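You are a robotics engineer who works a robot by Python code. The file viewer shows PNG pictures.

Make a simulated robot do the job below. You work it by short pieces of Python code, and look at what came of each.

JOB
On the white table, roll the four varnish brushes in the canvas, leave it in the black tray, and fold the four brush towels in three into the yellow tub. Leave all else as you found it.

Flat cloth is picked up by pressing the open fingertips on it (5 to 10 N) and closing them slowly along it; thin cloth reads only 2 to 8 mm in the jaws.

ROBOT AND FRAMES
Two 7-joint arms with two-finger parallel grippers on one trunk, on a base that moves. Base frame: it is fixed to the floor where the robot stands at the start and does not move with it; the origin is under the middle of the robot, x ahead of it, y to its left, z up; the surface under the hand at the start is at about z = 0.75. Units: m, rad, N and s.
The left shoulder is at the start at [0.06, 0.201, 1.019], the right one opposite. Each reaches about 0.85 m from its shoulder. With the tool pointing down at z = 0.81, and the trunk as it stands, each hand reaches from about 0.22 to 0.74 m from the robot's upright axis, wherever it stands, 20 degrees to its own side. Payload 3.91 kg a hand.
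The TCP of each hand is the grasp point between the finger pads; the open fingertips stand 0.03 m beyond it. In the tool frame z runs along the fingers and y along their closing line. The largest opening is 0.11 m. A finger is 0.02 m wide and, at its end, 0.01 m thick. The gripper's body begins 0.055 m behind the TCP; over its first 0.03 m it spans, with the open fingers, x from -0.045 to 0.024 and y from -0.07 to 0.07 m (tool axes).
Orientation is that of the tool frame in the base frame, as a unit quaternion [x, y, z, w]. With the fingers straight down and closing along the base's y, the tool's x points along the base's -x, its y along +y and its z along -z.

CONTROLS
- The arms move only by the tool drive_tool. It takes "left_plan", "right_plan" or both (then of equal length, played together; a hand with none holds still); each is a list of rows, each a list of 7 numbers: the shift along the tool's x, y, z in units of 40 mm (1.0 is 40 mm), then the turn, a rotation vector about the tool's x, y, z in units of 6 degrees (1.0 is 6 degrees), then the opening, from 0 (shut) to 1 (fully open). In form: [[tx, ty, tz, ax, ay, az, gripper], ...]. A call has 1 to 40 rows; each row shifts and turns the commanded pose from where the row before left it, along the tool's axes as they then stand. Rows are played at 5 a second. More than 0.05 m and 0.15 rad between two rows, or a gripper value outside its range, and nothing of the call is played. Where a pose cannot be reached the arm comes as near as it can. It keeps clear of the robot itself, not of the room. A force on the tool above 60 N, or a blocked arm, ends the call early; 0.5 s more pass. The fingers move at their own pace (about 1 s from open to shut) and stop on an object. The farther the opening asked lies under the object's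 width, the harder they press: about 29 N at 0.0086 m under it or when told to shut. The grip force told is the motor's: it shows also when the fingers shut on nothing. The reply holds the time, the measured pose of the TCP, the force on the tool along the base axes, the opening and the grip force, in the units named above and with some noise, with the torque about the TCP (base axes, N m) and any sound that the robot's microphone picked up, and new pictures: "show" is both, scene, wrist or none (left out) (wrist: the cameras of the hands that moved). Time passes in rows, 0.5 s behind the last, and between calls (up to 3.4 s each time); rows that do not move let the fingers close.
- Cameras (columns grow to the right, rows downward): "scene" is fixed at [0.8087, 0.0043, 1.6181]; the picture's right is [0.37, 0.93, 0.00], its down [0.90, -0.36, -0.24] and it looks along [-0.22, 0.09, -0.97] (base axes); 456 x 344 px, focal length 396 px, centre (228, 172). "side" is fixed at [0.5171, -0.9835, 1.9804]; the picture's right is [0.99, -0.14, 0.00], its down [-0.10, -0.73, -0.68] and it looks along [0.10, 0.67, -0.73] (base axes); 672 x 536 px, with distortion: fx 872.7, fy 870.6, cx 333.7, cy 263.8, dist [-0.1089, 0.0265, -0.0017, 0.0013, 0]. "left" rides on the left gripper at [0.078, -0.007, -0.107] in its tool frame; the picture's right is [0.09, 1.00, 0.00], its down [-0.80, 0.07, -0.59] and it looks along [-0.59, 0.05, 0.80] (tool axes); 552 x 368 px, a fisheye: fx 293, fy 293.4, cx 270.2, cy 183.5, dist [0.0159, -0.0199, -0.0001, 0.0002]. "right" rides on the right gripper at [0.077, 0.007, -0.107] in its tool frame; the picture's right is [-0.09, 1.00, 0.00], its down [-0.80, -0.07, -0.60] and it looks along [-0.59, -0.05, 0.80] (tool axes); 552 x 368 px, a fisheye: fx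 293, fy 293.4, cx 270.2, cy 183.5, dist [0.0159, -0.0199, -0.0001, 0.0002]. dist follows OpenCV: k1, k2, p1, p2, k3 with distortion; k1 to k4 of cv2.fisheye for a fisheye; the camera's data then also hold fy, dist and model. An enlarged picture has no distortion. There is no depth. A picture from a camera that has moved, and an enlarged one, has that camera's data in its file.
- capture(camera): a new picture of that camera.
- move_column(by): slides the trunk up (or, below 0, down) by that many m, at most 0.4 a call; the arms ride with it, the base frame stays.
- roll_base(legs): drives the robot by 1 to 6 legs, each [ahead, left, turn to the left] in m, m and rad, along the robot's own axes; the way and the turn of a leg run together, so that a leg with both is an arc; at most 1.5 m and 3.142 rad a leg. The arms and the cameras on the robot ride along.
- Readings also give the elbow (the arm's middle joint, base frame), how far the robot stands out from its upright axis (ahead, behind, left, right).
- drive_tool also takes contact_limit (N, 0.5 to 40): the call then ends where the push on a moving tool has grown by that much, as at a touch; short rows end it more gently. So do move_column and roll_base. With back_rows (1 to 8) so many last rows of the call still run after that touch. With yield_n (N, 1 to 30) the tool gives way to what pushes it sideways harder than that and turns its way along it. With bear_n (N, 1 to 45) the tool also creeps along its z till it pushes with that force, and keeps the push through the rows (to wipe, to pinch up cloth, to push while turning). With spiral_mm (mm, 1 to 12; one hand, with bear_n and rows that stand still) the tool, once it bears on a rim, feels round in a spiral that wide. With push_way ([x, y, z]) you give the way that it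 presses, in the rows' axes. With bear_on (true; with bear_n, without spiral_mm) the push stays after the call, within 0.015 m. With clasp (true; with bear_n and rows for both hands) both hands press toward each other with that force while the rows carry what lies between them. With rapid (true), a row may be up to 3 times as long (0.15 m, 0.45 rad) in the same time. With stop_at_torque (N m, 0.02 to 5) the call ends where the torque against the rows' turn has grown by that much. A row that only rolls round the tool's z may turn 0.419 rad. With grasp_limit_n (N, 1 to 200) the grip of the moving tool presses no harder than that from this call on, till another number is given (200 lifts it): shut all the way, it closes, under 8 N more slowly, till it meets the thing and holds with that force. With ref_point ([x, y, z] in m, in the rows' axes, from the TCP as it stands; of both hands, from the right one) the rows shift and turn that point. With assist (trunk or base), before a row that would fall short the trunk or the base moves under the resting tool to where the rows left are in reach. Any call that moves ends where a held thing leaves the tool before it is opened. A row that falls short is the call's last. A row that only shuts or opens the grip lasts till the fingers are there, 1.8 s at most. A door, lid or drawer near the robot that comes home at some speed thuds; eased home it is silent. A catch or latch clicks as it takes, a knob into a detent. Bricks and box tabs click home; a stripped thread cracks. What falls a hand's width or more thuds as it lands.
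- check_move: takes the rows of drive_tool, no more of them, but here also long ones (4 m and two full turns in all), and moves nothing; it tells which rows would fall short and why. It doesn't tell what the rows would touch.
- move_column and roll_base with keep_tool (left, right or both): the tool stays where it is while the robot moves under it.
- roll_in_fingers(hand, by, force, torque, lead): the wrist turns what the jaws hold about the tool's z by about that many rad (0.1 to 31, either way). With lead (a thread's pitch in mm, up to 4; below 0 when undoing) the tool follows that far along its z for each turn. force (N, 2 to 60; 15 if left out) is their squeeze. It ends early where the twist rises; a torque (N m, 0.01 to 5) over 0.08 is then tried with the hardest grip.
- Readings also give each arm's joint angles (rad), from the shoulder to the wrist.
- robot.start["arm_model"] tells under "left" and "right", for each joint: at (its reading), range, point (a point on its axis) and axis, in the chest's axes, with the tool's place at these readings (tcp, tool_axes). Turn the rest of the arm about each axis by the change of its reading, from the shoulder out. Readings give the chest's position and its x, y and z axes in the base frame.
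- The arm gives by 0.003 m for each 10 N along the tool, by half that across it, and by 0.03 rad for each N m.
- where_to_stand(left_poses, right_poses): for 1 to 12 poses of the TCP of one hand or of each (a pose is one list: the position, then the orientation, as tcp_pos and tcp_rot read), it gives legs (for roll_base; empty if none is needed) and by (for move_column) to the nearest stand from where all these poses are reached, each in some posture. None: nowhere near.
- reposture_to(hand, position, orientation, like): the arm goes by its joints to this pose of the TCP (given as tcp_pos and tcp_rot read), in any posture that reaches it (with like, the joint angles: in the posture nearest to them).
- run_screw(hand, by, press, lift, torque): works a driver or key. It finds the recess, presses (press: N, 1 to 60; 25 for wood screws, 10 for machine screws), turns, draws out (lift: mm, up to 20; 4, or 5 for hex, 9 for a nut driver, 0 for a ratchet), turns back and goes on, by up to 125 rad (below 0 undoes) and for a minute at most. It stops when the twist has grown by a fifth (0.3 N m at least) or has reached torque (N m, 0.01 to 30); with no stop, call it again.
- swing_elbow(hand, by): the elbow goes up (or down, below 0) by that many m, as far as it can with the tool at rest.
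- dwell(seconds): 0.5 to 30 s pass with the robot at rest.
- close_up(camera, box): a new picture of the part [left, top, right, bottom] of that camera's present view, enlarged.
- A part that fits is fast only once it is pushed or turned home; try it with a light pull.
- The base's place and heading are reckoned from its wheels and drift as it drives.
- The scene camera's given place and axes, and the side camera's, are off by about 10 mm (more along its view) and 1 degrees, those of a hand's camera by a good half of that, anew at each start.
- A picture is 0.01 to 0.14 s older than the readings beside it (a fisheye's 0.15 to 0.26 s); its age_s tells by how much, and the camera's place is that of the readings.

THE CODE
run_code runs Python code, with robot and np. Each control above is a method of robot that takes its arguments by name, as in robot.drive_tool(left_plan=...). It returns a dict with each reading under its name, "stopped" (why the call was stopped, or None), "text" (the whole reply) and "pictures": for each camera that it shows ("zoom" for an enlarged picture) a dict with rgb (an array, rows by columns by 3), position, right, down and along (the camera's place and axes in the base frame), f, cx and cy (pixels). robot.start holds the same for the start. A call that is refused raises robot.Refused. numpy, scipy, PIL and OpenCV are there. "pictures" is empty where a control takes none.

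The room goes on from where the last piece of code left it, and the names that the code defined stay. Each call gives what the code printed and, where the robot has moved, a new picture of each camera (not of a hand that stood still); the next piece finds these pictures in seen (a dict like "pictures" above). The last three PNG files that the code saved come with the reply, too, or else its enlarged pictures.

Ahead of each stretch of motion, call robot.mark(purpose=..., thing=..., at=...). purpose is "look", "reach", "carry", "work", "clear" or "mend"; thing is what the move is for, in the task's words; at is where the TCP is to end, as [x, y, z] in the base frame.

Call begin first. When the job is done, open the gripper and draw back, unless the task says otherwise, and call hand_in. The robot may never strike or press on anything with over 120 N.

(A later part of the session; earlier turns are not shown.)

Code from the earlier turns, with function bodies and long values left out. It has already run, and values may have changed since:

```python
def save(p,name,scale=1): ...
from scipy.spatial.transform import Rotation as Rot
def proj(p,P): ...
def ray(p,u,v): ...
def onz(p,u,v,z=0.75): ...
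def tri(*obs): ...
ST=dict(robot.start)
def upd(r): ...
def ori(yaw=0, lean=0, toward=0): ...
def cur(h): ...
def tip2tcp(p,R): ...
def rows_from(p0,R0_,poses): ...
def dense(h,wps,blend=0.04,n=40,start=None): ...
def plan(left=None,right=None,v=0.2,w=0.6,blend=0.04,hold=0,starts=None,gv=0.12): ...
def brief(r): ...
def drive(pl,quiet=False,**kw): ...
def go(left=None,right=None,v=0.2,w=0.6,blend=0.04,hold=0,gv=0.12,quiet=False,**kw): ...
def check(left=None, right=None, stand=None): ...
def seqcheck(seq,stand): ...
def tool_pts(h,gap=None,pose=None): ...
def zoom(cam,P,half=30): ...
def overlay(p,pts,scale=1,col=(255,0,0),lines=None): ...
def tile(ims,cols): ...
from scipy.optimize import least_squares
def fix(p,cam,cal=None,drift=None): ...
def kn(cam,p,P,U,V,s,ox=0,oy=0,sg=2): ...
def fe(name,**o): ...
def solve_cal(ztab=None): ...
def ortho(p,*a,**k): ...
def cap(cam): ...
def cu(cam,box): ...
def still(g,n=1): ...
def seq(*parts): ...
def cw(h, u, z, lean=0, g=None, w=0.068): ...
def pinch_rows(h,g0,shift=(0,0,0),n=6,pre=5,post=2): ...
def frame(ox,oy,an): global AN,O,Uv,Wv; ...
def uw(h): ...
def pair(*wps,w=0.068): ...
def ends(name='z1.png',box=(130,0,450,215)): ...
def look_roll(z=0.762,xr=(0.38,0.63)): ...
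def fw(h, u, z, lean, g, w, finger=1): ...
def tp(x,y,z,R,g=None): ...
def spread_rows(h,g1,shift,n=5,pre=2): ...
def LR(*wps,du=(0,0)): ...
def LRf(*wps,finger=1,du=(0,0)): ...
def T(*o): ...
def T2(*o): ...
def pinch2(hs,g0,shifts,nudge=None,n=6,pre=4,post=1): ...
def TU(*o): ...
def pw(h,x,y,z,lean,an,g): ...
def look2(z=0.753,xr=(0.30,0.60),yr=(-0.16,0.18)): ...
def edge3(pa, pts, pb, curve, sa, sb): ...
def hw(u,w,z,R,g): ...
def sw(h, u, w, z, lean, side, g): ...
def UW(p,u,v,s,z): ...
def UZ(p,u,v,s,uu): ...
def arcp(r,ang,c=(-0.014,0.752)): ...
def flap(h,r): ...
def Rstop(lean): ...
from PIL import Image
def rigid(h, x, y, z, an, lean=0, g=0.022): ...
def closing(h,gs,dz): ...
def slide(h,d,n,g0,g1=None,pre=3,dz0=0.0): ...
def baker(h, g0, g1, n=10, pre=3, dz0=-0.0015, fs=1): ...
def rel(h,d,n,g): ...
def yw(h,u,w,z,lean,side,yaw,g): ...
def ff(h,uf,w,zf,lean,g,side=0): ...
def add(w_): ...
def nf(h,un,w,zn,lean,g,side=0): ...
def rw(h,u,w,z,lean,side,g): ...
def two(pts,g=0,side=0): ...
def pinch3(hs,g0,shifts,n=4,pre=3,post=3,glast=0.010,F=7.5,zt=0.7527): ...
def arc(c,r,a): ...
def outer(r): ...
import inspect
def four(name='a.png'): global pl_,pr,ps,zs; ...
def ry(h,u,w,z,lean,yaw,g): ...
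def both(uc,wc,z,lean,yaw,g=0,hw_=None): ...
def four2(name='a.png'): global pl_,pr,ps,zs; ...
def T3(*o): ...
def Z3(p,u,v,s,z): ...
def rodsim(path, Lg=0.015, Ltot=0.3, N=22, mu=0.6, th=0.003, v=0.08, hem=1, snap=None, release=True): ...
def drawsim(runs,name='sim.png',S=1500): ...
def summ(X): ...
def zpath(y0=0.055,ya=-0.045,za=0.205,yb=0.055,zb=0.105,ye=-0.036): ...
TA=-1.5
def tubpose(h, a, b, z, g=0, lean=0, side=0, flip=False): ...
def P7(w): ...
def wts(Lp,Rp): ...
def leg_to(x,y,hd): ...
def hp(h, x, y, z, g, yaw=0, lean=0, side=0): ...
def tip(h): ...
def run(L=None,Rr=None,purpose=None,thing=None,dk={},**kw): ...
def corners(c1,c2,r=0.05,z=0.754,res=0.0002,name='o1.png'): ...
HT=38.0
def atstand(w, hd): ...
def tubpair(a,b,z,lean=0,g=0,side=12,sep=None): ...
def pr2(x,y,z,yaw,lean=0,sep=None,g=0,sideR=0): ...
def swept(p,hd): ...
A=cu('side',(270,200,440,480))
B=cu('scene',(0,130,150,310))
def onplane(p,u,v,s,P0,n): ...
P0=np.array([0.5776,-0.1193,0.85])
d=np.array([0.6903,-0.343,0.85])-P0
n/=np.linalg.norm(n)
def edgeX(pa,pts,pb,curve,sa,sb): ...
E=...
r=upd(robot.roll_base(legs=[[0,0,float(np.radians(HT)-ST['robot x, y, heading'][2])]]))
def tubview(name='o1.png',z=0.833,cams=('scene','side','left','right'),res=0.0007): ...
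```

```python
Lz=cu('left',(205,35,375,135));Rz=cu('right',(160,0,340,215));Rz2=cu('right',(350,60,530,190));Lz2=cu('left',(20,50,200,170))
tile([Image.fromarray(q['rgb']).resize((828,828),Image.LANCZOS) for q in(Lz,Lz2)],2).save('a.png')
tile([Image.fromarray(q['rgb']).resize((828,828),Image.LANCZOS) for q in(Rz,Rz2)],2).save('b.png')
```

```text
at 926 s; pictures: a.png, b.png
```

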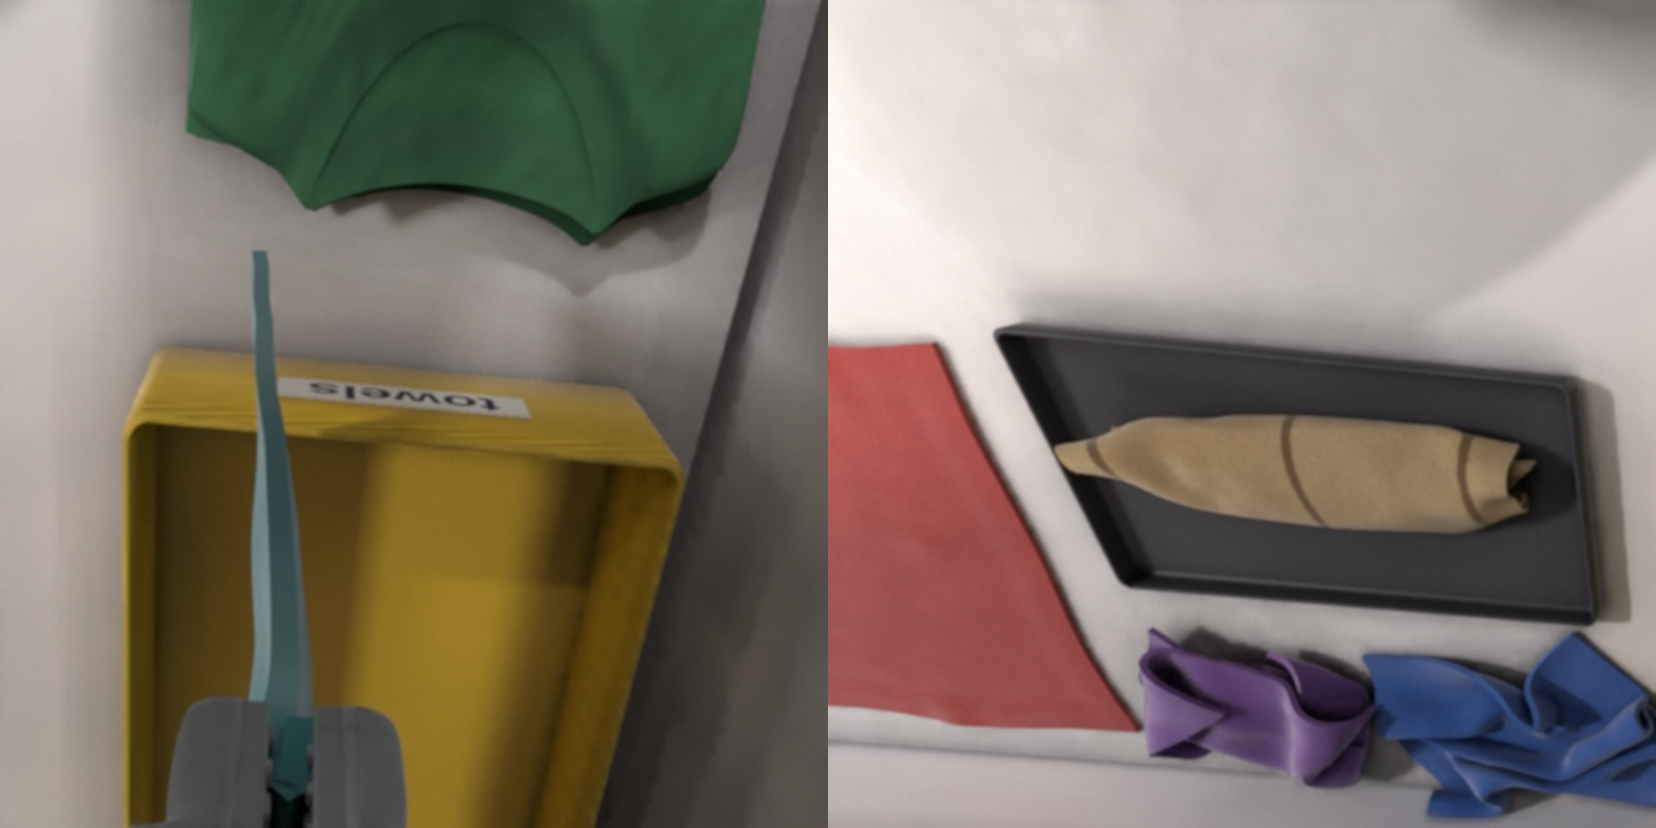

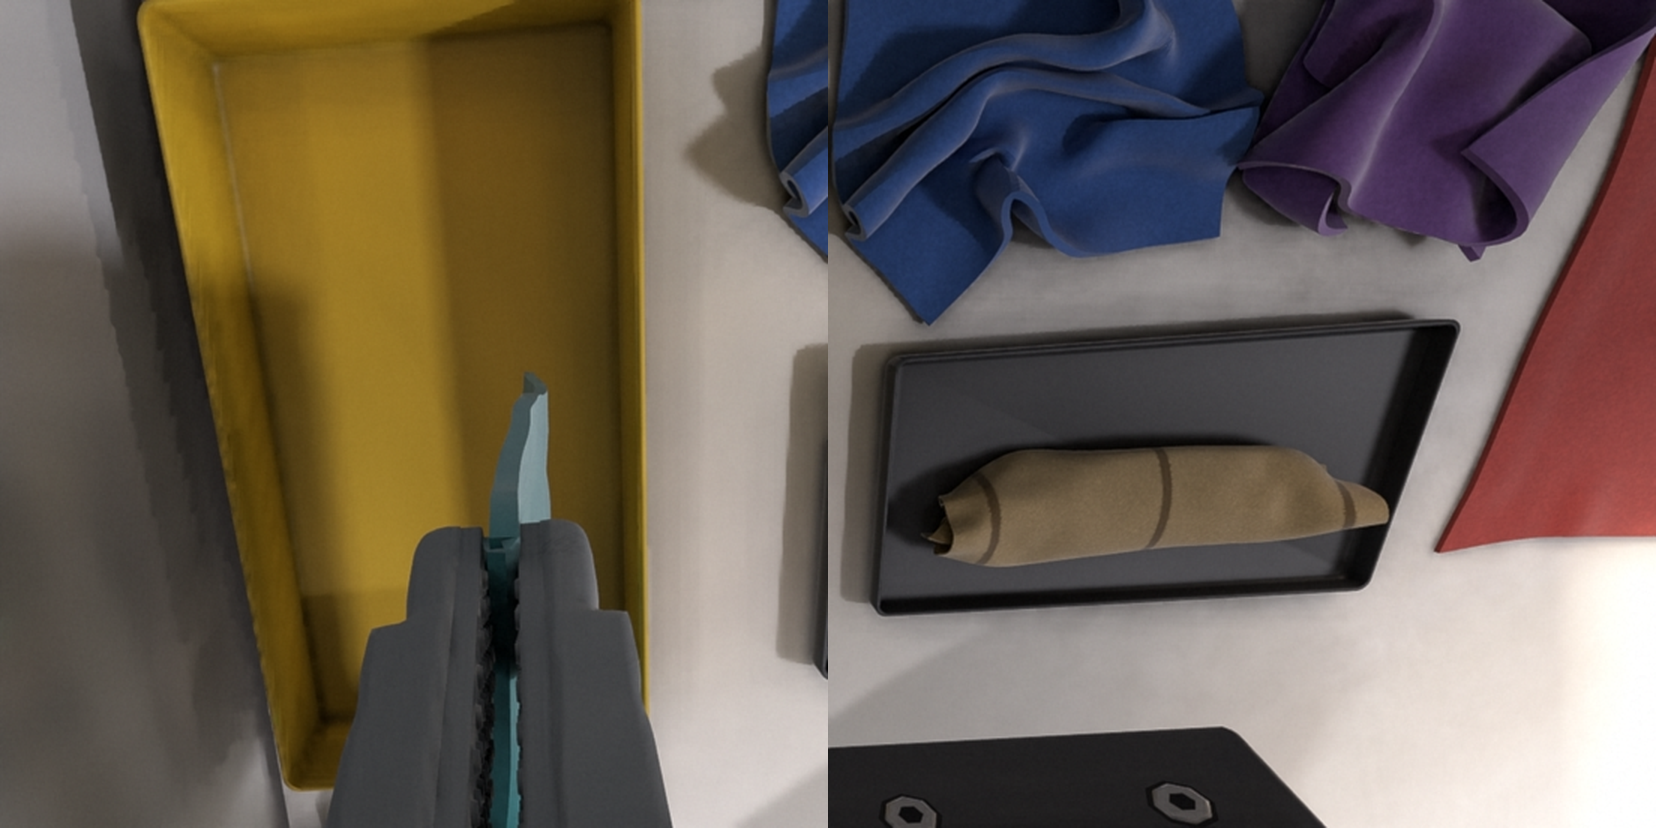

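```python
obs=[(Lz,121,422,0.833,(0.636,0.277)),(Lz,688,468,0.833,(0.641,0.459)),(Rz,136,-2,0.833,(0.980,0.451)),(Rz,282,793,0.833,(0.641,0.459)),(Rz2,1437-828,552,0.753,(0.650,-0.218)),(Lz2,936-828,344,0.753,(0.650,-0.218)),(Lz2,1141-828,731,0.753,(0.952,-0.239))]
def fitdrift(obs,s=1.5):
    Q=np.array([onz(p,u/s,v/s,z)[:2] for p,u,v,z,_ in obs]);Pt=np.array([o[4] for o in obs]);C=np.array([0.6,0])
    def res(d):
        Z=np.array([[np.cos(d[2]),-np.sin(d[2])],[np.sin(d[2]),np.cos(d[2])]]);return ((Pt-C)@Z.T+C+d[:2]-Q).ravel()
    r=least_squares(res,[0,0,0]);print(np.round(Q-Pt,4));print('drift',r.x.round(4),'res',np.abs(r.fun).max().round(4));return r.x
d=fitdrift(obs)
```

```text
[[ 0.0059 -0.0115]
 [ 0.0071 -0.0017]
 [ 0.008  -0.0068]
 [ 0.0037  0.0027]
 [-0.0012 -0.0036]
 [-0.002  -0.003 ]
 [-0.0052 -0.004 ]]
drift [ 0.0006 -0.0023 -0.0124] res 0.0087
at 926 s; pictures: none, as the robot has not moved
```

```python
TC=np.array([0.812,0.360,0])
def zp(A=0.038,d1=0.0,d2=0.0,H=0.277):
    return [(A+0.006,H+0.012,-12),(A,H+0.001,-12),(A-0.022,H-0.008,-10),(A-0.055,H-0.033,-6),(A-0.096,H-0.078+d1,0),(A-0.084,H-0.094+d1,0),(A-0.056,H-0.113+d1,-2),(A+0.004,H-0.180+d2,-12),(A-0.008,H-0.196+d2,-12),(A-0.036,H-0.222+d2,-10),(A-0.072,0.017,-6)]
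for kw in [dict(),dict(d1=0.005),dict(d1=0.005,d2=0.006)]:
    runs=[rodsim(zp(**kw),Lg,Ltot=0.29,th=0.004) for Lg in(0.012,0.016,0.020)];print(kw)
    for r in runs: print('  ',summ(r[-1]))
drawsim(runs)
```

```text
{}
   start 0.044 turn(8) -0.062 turn(16) 0.031 end -0.046 height 0.018
   start 0.049 turn(8) -0.056 turn(16) 0.034 end -0.043 height 0.019
   start 0.046 turn(8) -0.059 turn(16) 0.033 end -0.040 height 0.022
{'d1': 0.005}
   start 0.044 turn(8) -0.062 turn(16) 0.031 end -0.046 height 0.018
   start 0.047 turn(8) -0.058 turn(16) 0.033 end -0.043 height 0.019
   start 0.046 turn(8) -0.059 turn(16) 0.033 end -0.040 height 0.022
{'d1': 0.005, 'd2': 0.006}
   start 0.044 turn(8) -0.061 turn(16) 0.031 end -0.047 height 0.018
   start 0.048 turn(8) -0.058 turn(16) 0.032 end -0.044 height 0.019
   start 0.046 turn(8) -0.058 turn(16) 0.037 end -0.038 height 0.022
at 926 s; pictures: sim.png
```

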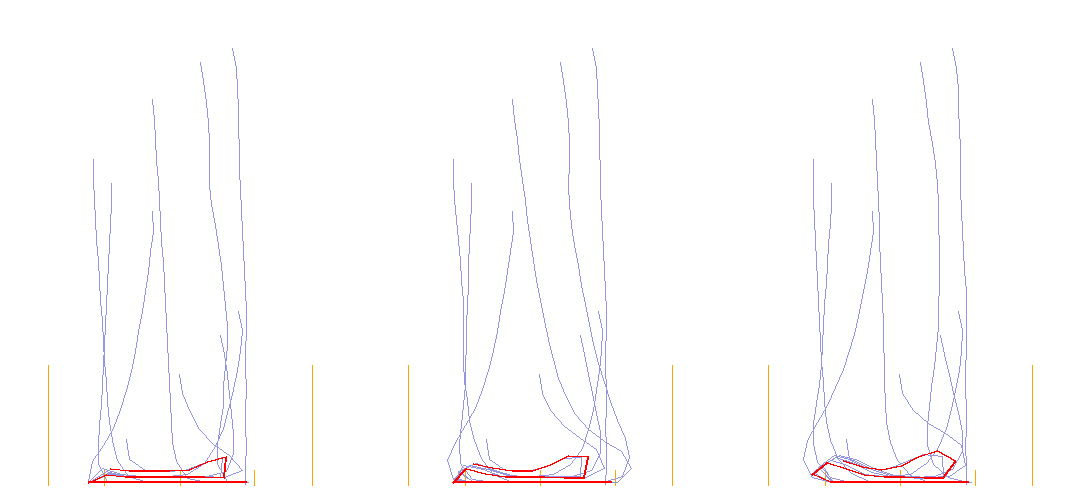

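```python
ZF=0.7535;H=0.277;AA=-0.018
def tubrun(pts,v,purpose=None,thing=None,g=0,side=12,a=None,**kw):
    W=[tubpair(AA if a is None else a,b,z,l,g,side) for b,z,l in pts]
    return run([w[0] for w in W],[w[1] for w in W],purpose,thing,v=v,**kw)
W=[tubpair(-0.04,-0.01,1.127,6),tubpair(AA,0.02,1.115,10),tubpair(AA,0.038,ZF+H+0.022,12)]
run([w[0] for w in W],[w[1] for w in W],'carry','teal brush towel',v=[0.1,0.08,0.08],w=0.4,blend=0.02,hold=3)
def tv(name='a.png'):
    global Lz,Rz,Sz,Cz
    Lz=cu('left',(170,0,380,200));Rz=cu('right',(170,0,380,200));Sz=cu('side',(285,70,490,235));Cz=cu('scene',(290,105,456,315))
    tile([Image.fromarray(q['rgb']) for q in(Lz,Rz,Sz)]+[Image.fromarray(Cz['rgb']).resize((713,538),Image.LANCZOS)],2).save(name)
tv()
```

```text
t=929.3 stopped=None
 left p=[0.6799, 0.3951, 1.0819] F=[0.5, 0.2, 0.1] gap=0.0040 gf=25.6 j=[-0.99, 1.13, -0.82, 1.07, 0.22, 1.25, -0.28]
 right p=[0.9045, 0.3896, 1.0815] F=[-0.3, -0.2, -0.2] gap=0.0040 gf=28.9 j=[0.04, 1.05, 0.36, 0.67, -0.7, 1.24, -2.22]
 base [0.2083, 0.108, 0.653] chest z 1.137
 left joints allow a turn about the tool's z of: [3.142, -3.665] | right joints allow a turn about the tool's z of: [5.585, -0.873]
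tips [0.6801 0.4014 1.0526] [0.9108 0.3955 1.0528] rows 14
at 929 s; pictures: scene, right, left, side, a.png
```

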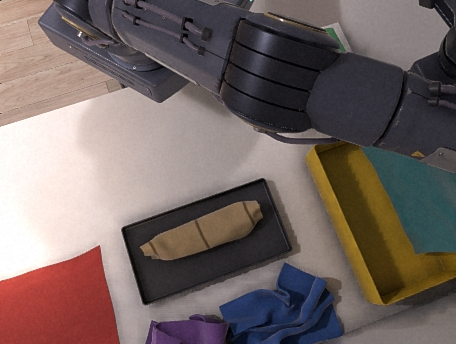

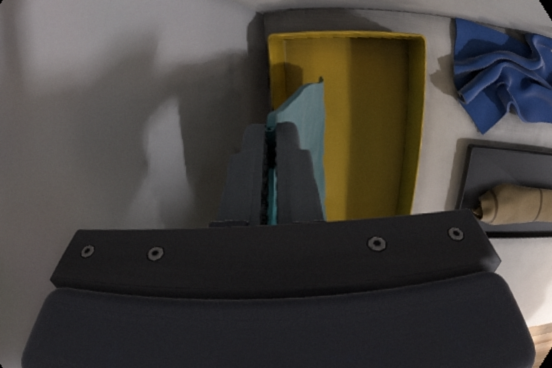

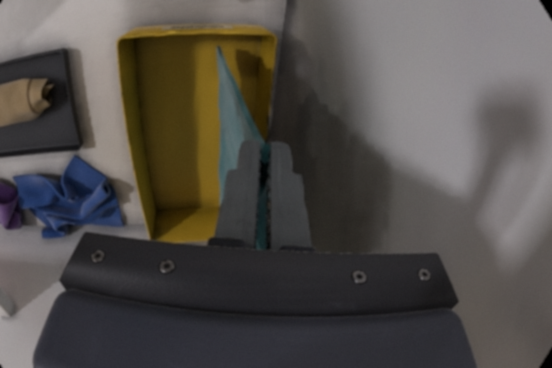

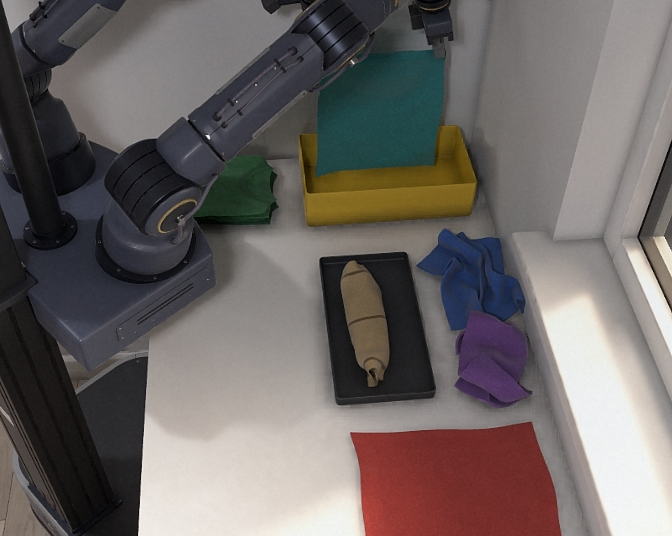

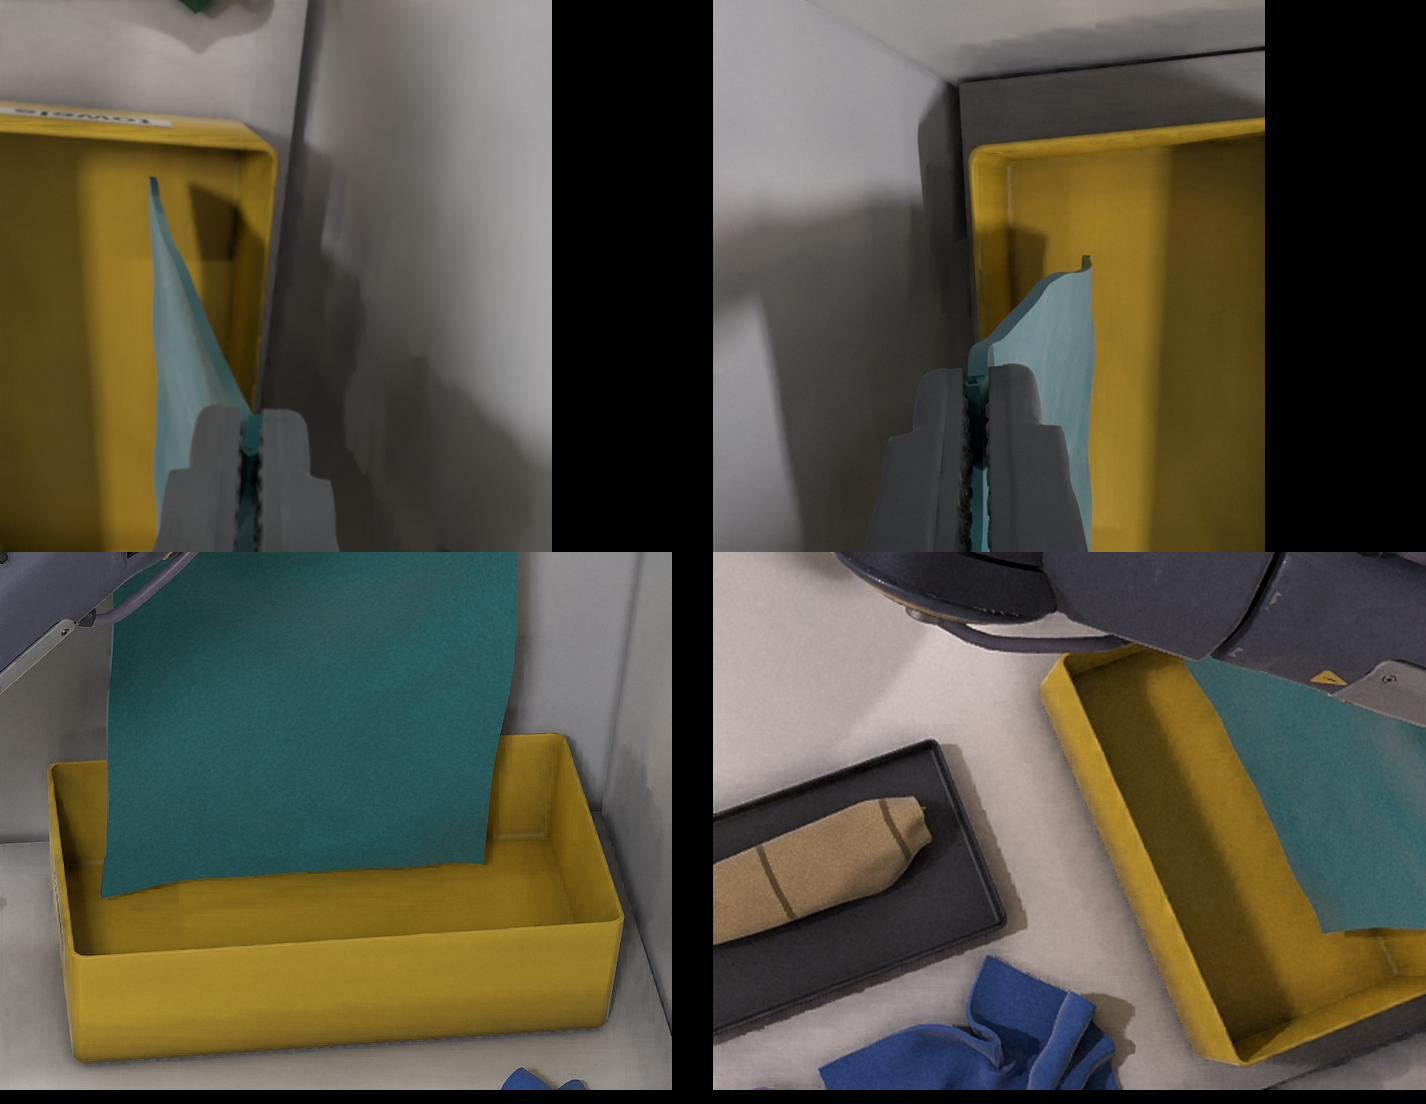

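```python
def TB(X):
    d=Rot.from_euler('z',-TA,degrees=True).apply(np.array(X)-TC);return np.round(d,4)
DRIFT=np.array([0.004,-0.004,0.0]);tv()
x,e=T3((Lz,154,178,1),(Sz,102,345,1));print('near',TB(x),e)
x,e=T3((Rz,374,257,1),(Sz,485,311,1),(Cz,610,381,713/456));print('far',TB(x),e)
print('tub rim by hands',TB(onz(Lz,277,150,0.834)),TB(onz(Rz,256,148,0.834)))
print('wall foot',TB(onz(Lz,305,20,0.75)),TB(onz(Rz,247,84,0.75)),TB(onz(Rz,550,49,0.75)))
print(ST['left_elbow'],ST['right_elbow'])
```

```text
near [-0.1405  0.0346  0.7716] [0.5, 0.4]
far [0.1098 0.034  0.7779] [1.1, 3.1, 2.1]
tub rim by hands [-0.1677  0.0919  0.834 ] [0.1711 0.0894 0.834 ]
wall foot [-0.2217  0.1224  0.75  ] [0.2125 0.1119 0.75  ] [ 0.2088 -0.0597  0.75  ]
[0.387, 0.258, 1.36] [0.656, 0.11, 1.292]
at 931 s; pictures: a.png
```

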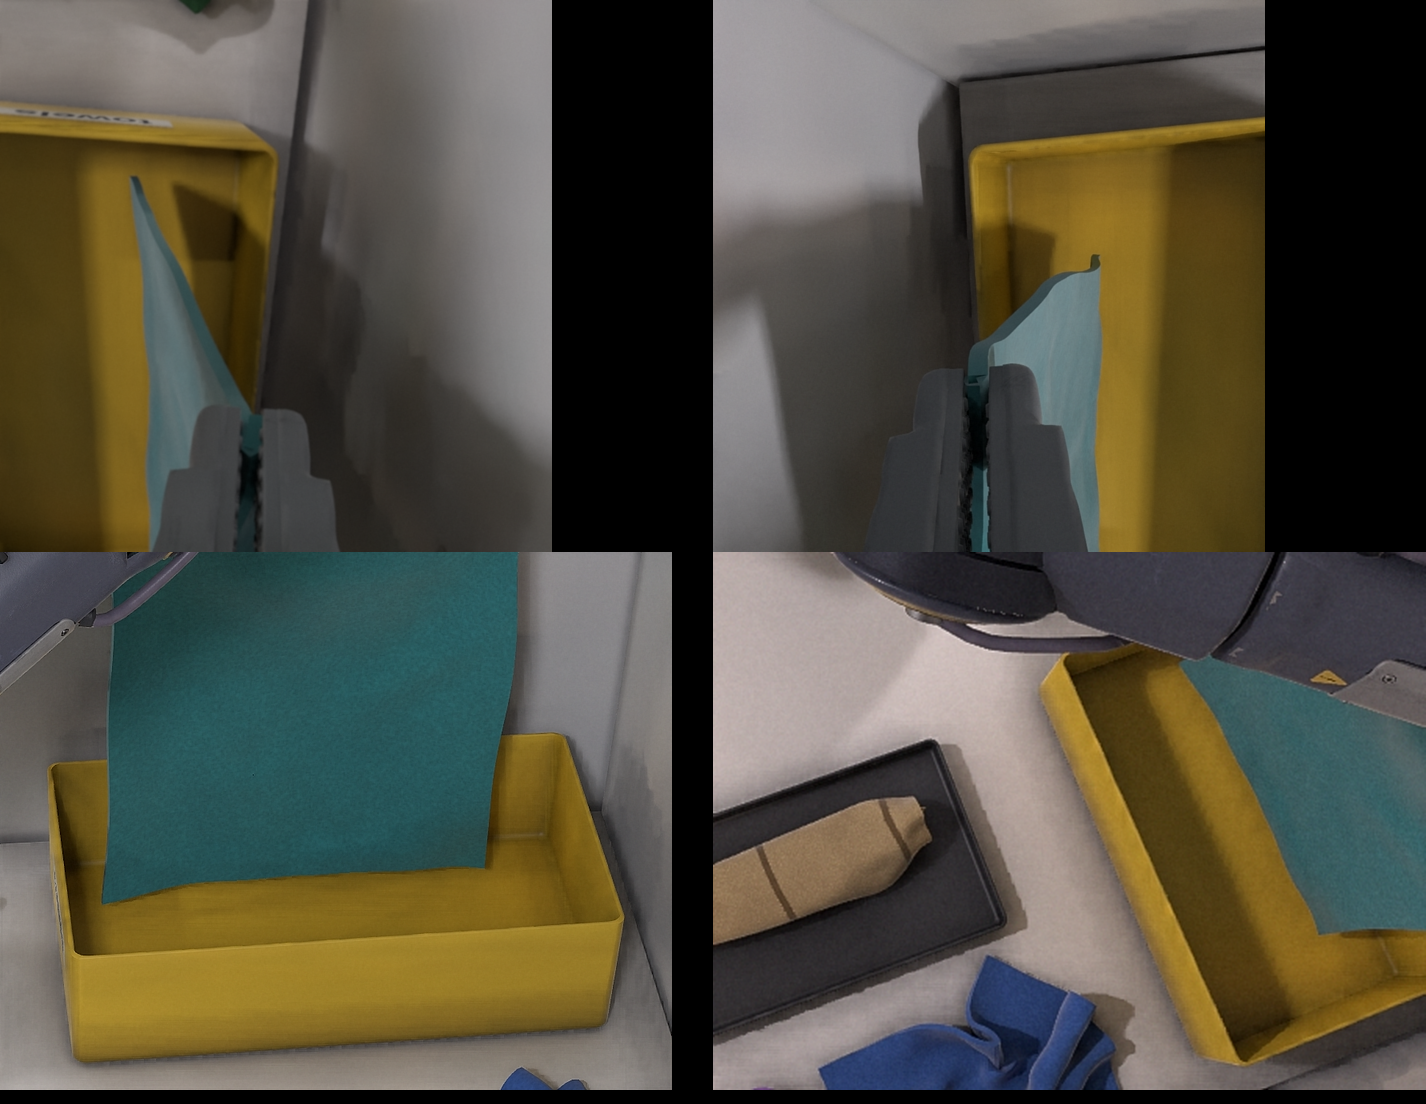

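```python
tubrun([(0.037,ZF+H+0.005,12),(0.014,ZF+H-0.007,10),(-0.018,ZF+H-0.032,6),(-0.058,ZF+H-0.074,0)],[0.05,0.06,0.07,0.07],'work','teal brush towel',blend=0.008,hold=2)
tv()
```

```text
t=933.6 stopped=None
 left p=[0.6769, 0.3056, 0.9866] F=[0.9, 0.5, 0.3] gap=0.0040 gf=25.5 j=[-0.98, 1.22, -0.64, 1.18, 0.36, 1.09, -0.23]
 right p=[0.9023, 0.2997, 0.9851] F=[-0.4, 0.0, -0.1] gap=0.0040 gf=29.0 j=[0.15, 1.0, 0.25, 1.0, -0.79, 1.09, -2.17]
 base [0.2083, 0.108, 0.653] chest z 1.137
 left joints allow a turn about the tool's z of: [3.316, -3.491] | right joints allow a turn about the tool's z of: [5.76, -0.873]
tips [0.6768 0.3055 0.9566] [0.9085 0.2995 0.9557] rows 14
at 934 s; pictures: scene, right, left, side, a.png
```

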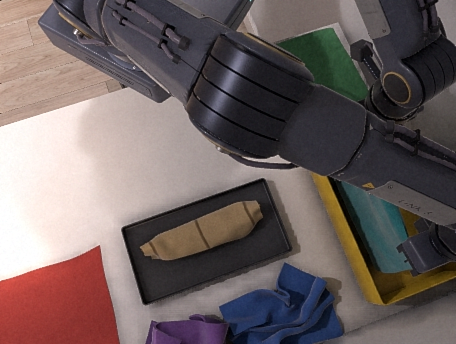

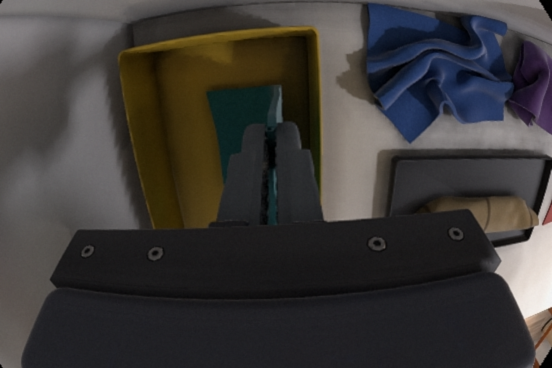

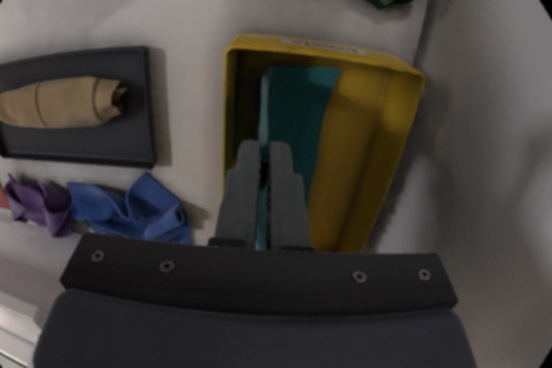

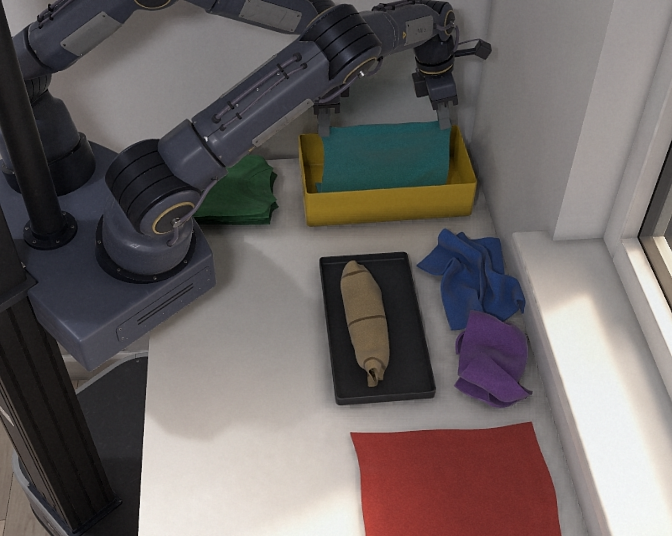

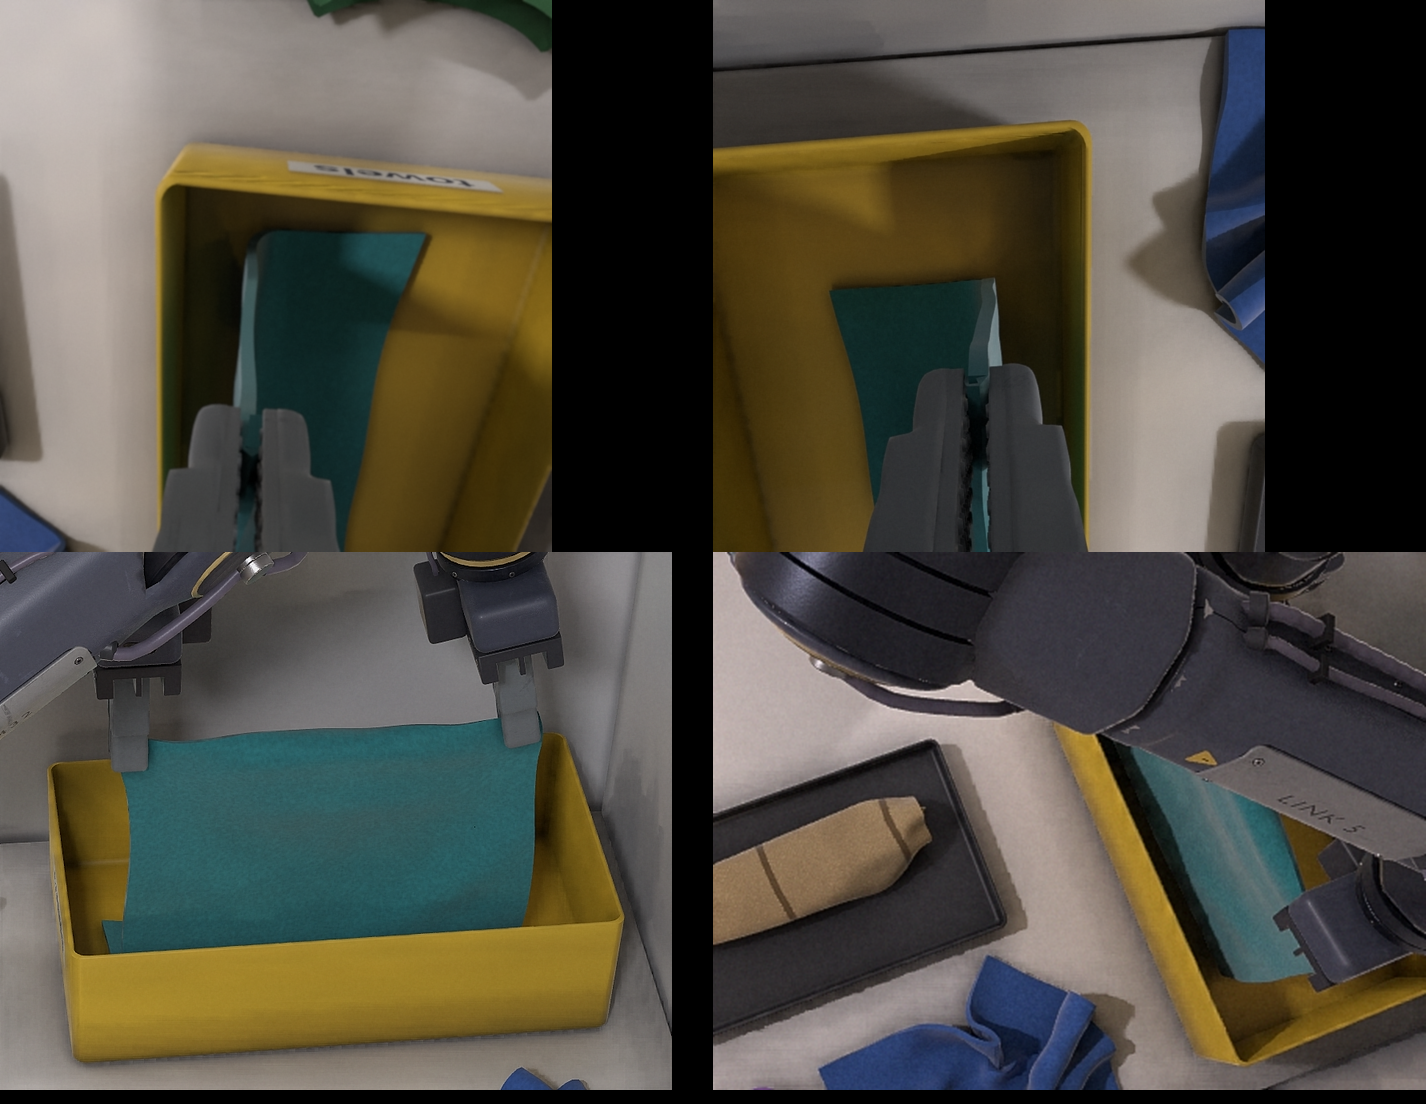

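```python
print([TB(onz(Lz,u,v,0.7575)).tolist() for u,v in[(430,234),(395,305),(375,385),(348,545),(275,232)]])
print([TB(onz(Rz,u-713,v,0.7575)).tolist() for u,v in[(832,289),(858,395),(873,500),(985,281)]])
```

```text
[[-0.1416, 0.0284, 0.7575], [-0.1046, 0.0182, 0.7575], [-0.0572, 0.0161, 0.7575], [0.0647, 0.0198, 0.7575], [-0.1365, -0.0493, 0.7575]]
[[0.1117, 0.0228, 0.7575], [0.0548, 0.0182, 0.7575], [-0.0095, 0.0194, 0.7575], [0.1092, -0.0569, 0.7575]]
at 934 s; pictures: none, as the robot has not moved
```

```python
def zp2(E=0.020,b1=-0.074,h1=0.086,b2=0.024,h2=0.182,be=-0.050):
    return [(E,H+0.012,-12),(E-0.002,H+0.001,-12),(E-0.022,H-0.008,-10),(E-0.05,H-0.036,-6),(-0.058,H-0.072,0),(b1,H-h1,0),(b1+0.012,H-h1-0.014,0),(b1+0.040,H-h1-0.036,-2),(b2,H-h2,-8),(b2-0.012,H-h2-0.014,-8),(b2-0.04,H-h2-0.040,-6),(be,0.017,-4)]
for kw in [dict(),dict(h1=0.082,h2=0.178),dict(b1=-0.07,h1=0.080,h2=0.174)]:
    runs=[rodsim(zp2(**kw),Lg,Ltot=0.29,th=0.004,N=N_) for Lg,N_ in((0.010,22),(0.013,22),(0.016,22))];print(kw)
    for r in runs: print('  ',summ(r[-1]))
drawsim(runs)
```

```text
{}
   start 0.018 turn(1) 0.031 turn(9) -0.074 turn(16) 0.017 end -0.062 height 0.010
   start 0.023 turn(8) -0.083 turn(16) 0.018 end -0.059 height 0.012
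   start 0.047 turn(9) -0.072 turn(16) 0.012 end -0.056 height 0.018
{'h1': 0.082, 'h2': 0.178}
   start 0.018 turn(1) 0.031 turn(9) -0.074 turn(16) 0.017 end -0.062 height 0.010
   start 0.023 turn(8) -0.083 turn(16) 0.018 end -0.059 height 0.012
   start 0.044 turn(9) -0.074 turn(16) 0.011 end -0.066 height 0.019
{'b1': -0.07, 'h1': 0.08, 'h2': 0.174}
   start 0.018 turn(1) 0.031 turn(9) -0.074 turn(16) 0.017 end -0.062 height 0.010
   start 0.023 turn(8) -0.083 turn(16) 0.018 end -0.060 height 0.012
   start 0.047 turn(9) -0.072 turn(16) 0.016 end -0.060 height 0.017
at 934 s; pictures: sim.png
```

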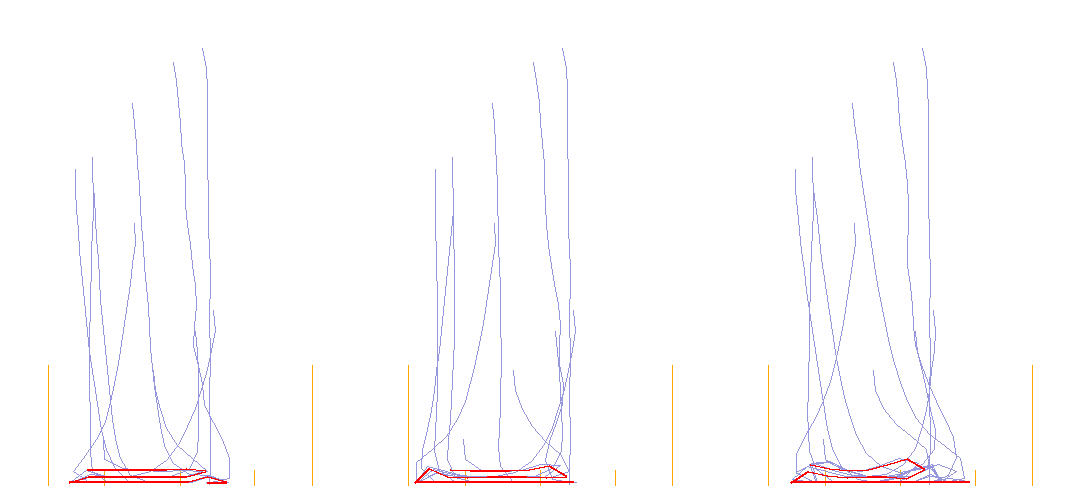

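```python
tubrun([(-0.071,ZF+H-0.083,0),(-0.059,ZF+H-0.096,0),(-0.031,ZF+H-0.118,2),(0.024,ZF+H-0.176,6)],[0.05,0.05,0.07,0.07],'work','teal brush towel',blend=0.006,hold=2)
def tv(name='a.png'):
    global Lz,Rz,Sz,Cz
    Lz=cu('left',(130,0,420,220));Rz=cu('right',(130,0,420,220));Sz=cu('side',(285,70,490,235));Cz=cu('scene',(290,105,456,315))
    tile([Image.fromarray(q['rgb']) for q in(Lz,Rz,Sz)]+[Image.fromarray(Cz['rgb']).resize((713,538),Image.LANCZOS)],2).save(name)
tv()
```

```text
t=937.3 stopped=None
 left p=[0.6791, 0.3845, 0.8843] F=[0.4, 0.2, 0.1] gap=0.0040 gf=25.2 j=[-0.84, 1.4, -0.66, 1.17, 0.35, 0.88, -0.31]
 right p=[0.9038, 0.3782, 0.8838] F=[-0.5, -0.2, 0.0] gap=0.0040 gf=28.6 j=[0.11, 1.31, 0.25, 0.76, -0.79, 0.95, -2.13]
 base [0.2083, 0.108, 0.653] chest z 1.138
 left joints allow a turn about the tool's z of: [3.316, -3.665] | right joints allow a turn about the tool's z of: [5.585, -0.873]
tips [0.6792 0.3876 0.8545] [0.9103 0.381  0.8547] rows 15
at 937 s; pictures: scene, right, left, side, a.png
```

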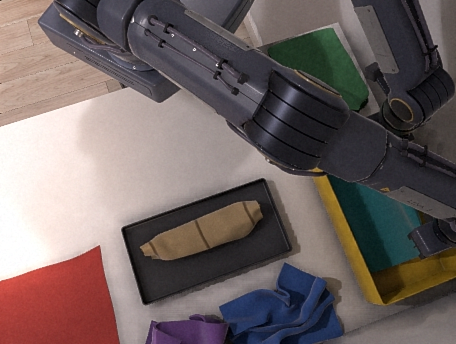

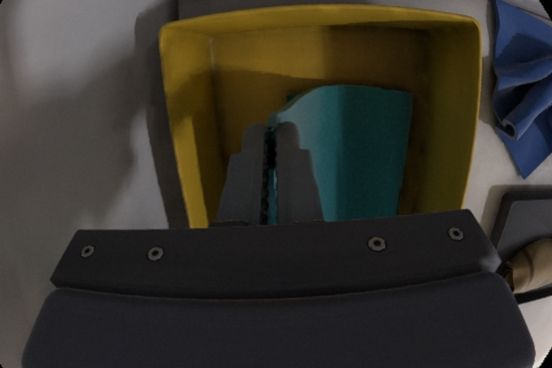

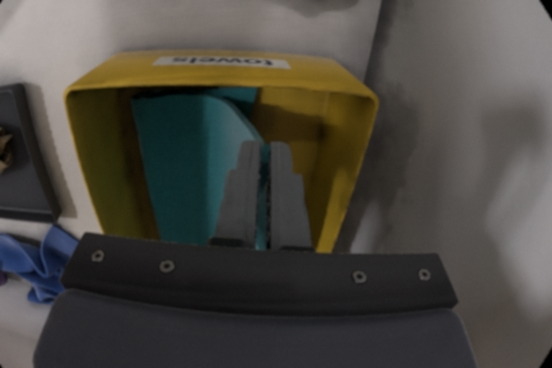

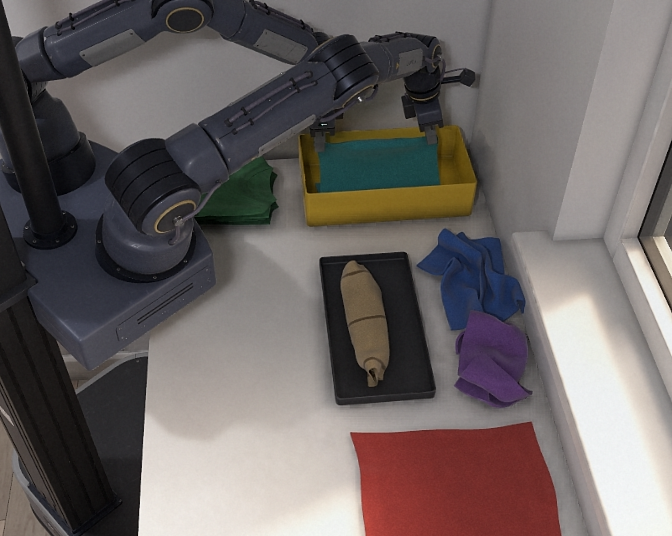

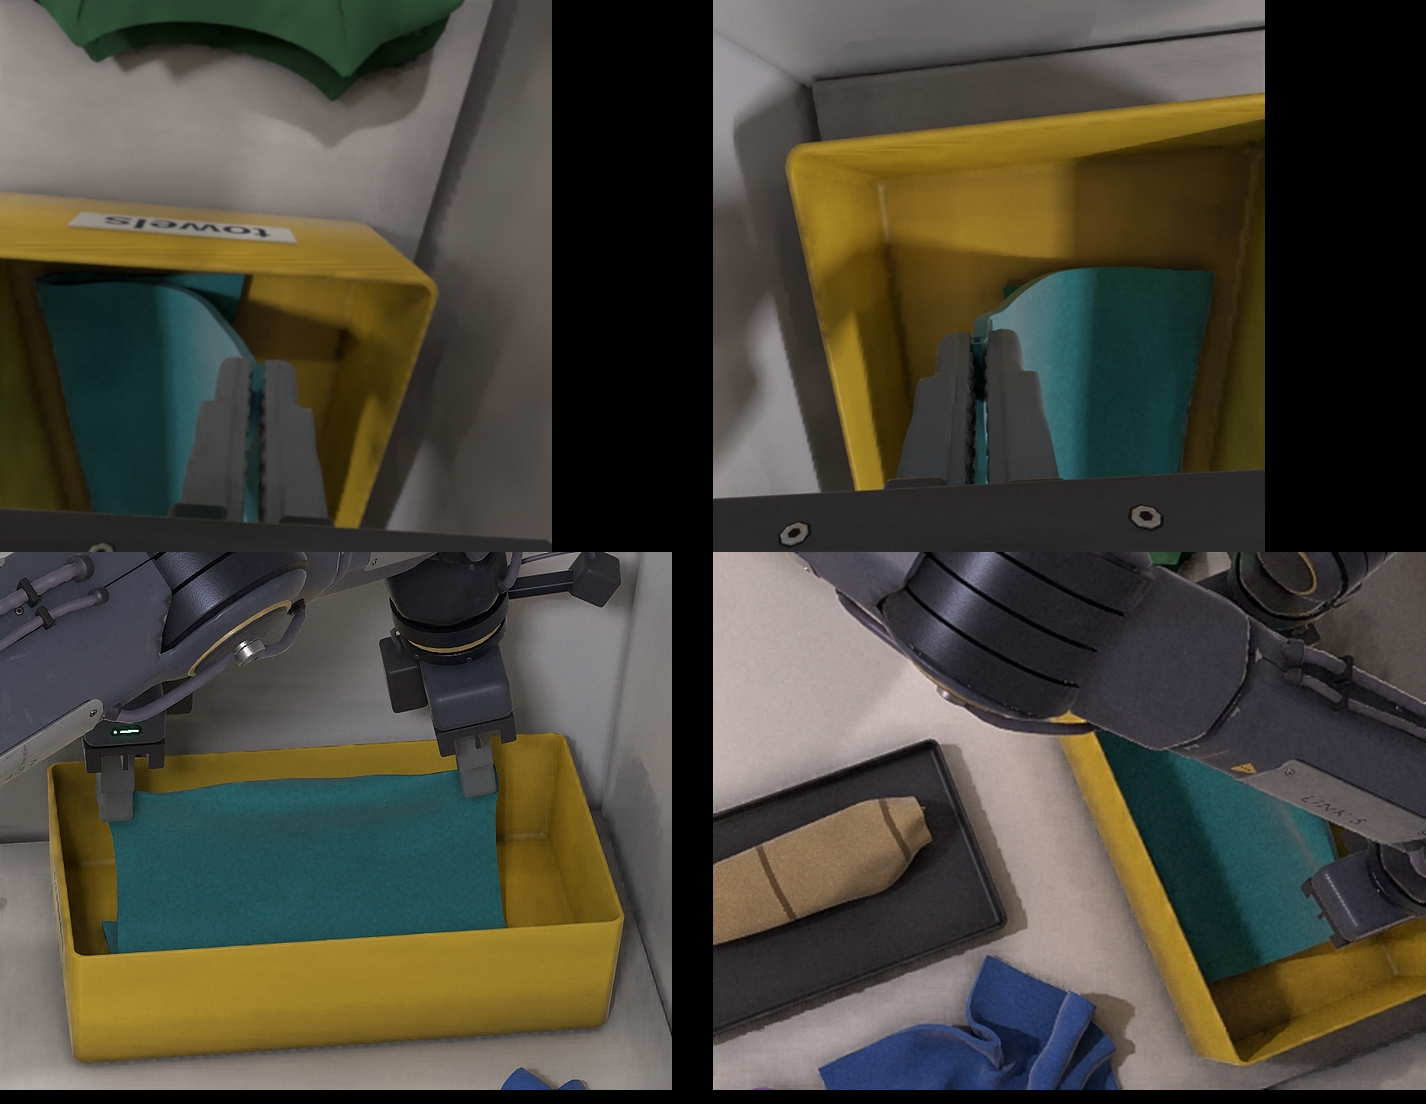

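```python
print('fold1',[TB(onz(Lz,u,v,0.761)).tolist() for u,v in[(38,284),(65,395),(90,510)]],[TB(onz(Rz,u-713,v,0.761)).tolist() for u,v in[(1214,272),(1200,370),(1181,470)]])
print('edge',TB(onz(Lz,251,276,0.7575)),TB(onz(Rz,1006-713,286,0.7575)))
p,R=cur('right');n_=R.apply([0,1,0])
def onplane(p,u,v,s,P0,n):
    d=ray(p,u/s,v/s);o=p['position'];t=((P0-o)@n)/(d@n);return np.round(o+t*d,4)
X=onplane(Sz,622,578-552,1,p,n_);print('camera outer edge',X,R.inv().apply(X-p))
```

```text
fold1 [[-0.1319, -0.0794, 0.761], [-0.0646, -0.0784, 0.761], [0.0367, -0.079, 0.761]] [[0.1109, -0.0807, 0.761], [0.0605, -0.0799, 0.761], [-0.0018, -0.0763, 0.761]]
edge [-0.1404  0.0289  0.7575] [0.111  0.0223 0.7575]
camera outer edge [0.9803 0.3624 1.0144] [ 0.1034 -0.     -0.1116]
at 937 s; pictures: none, as the robot has not moved
```

```python
tubrun([(0.025,ZF+0.090,6),(0.013,ZF+0.077,6),(-0.016,ZF+0.054,4),(-0.051,ZF+0.021,2)],[0.05,0.05,0.06,0.05],'work','teal brush towel',blend=0.006,hold=2)
tv()
```

```text
t=940.4 stopped=None
 left p=[0.677, 0.3121, 0.8039] F=[0.7, 0.2, 0.1] gap=0.0040 gf=25.6 j=[-0.87, 1.57, -0.58, 1.11, 0.43, 0.79, -0.24]
 right p=[0.9022, 0.3061, 0.804] F=[-0.4, -0.1, 0.2] gap=0.0040 gf=29.1 j=[0.22, 1.33, 0.18, 0.91, -0.84, 0.8, -2.12]
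 base [0.2083, 0.108, 0.653] chest z 1.137
 left joints allow a turn about the tool's z of: [3.316, -3.491] | right joints allow a turn about the tool's z of: [5.76, -0.873]
tips [0.677  0.3133 0.7739] [0.9082 0.3071 0.7746] rows 14
at 940 s; pictures: scene, right, left, side, a.png
```

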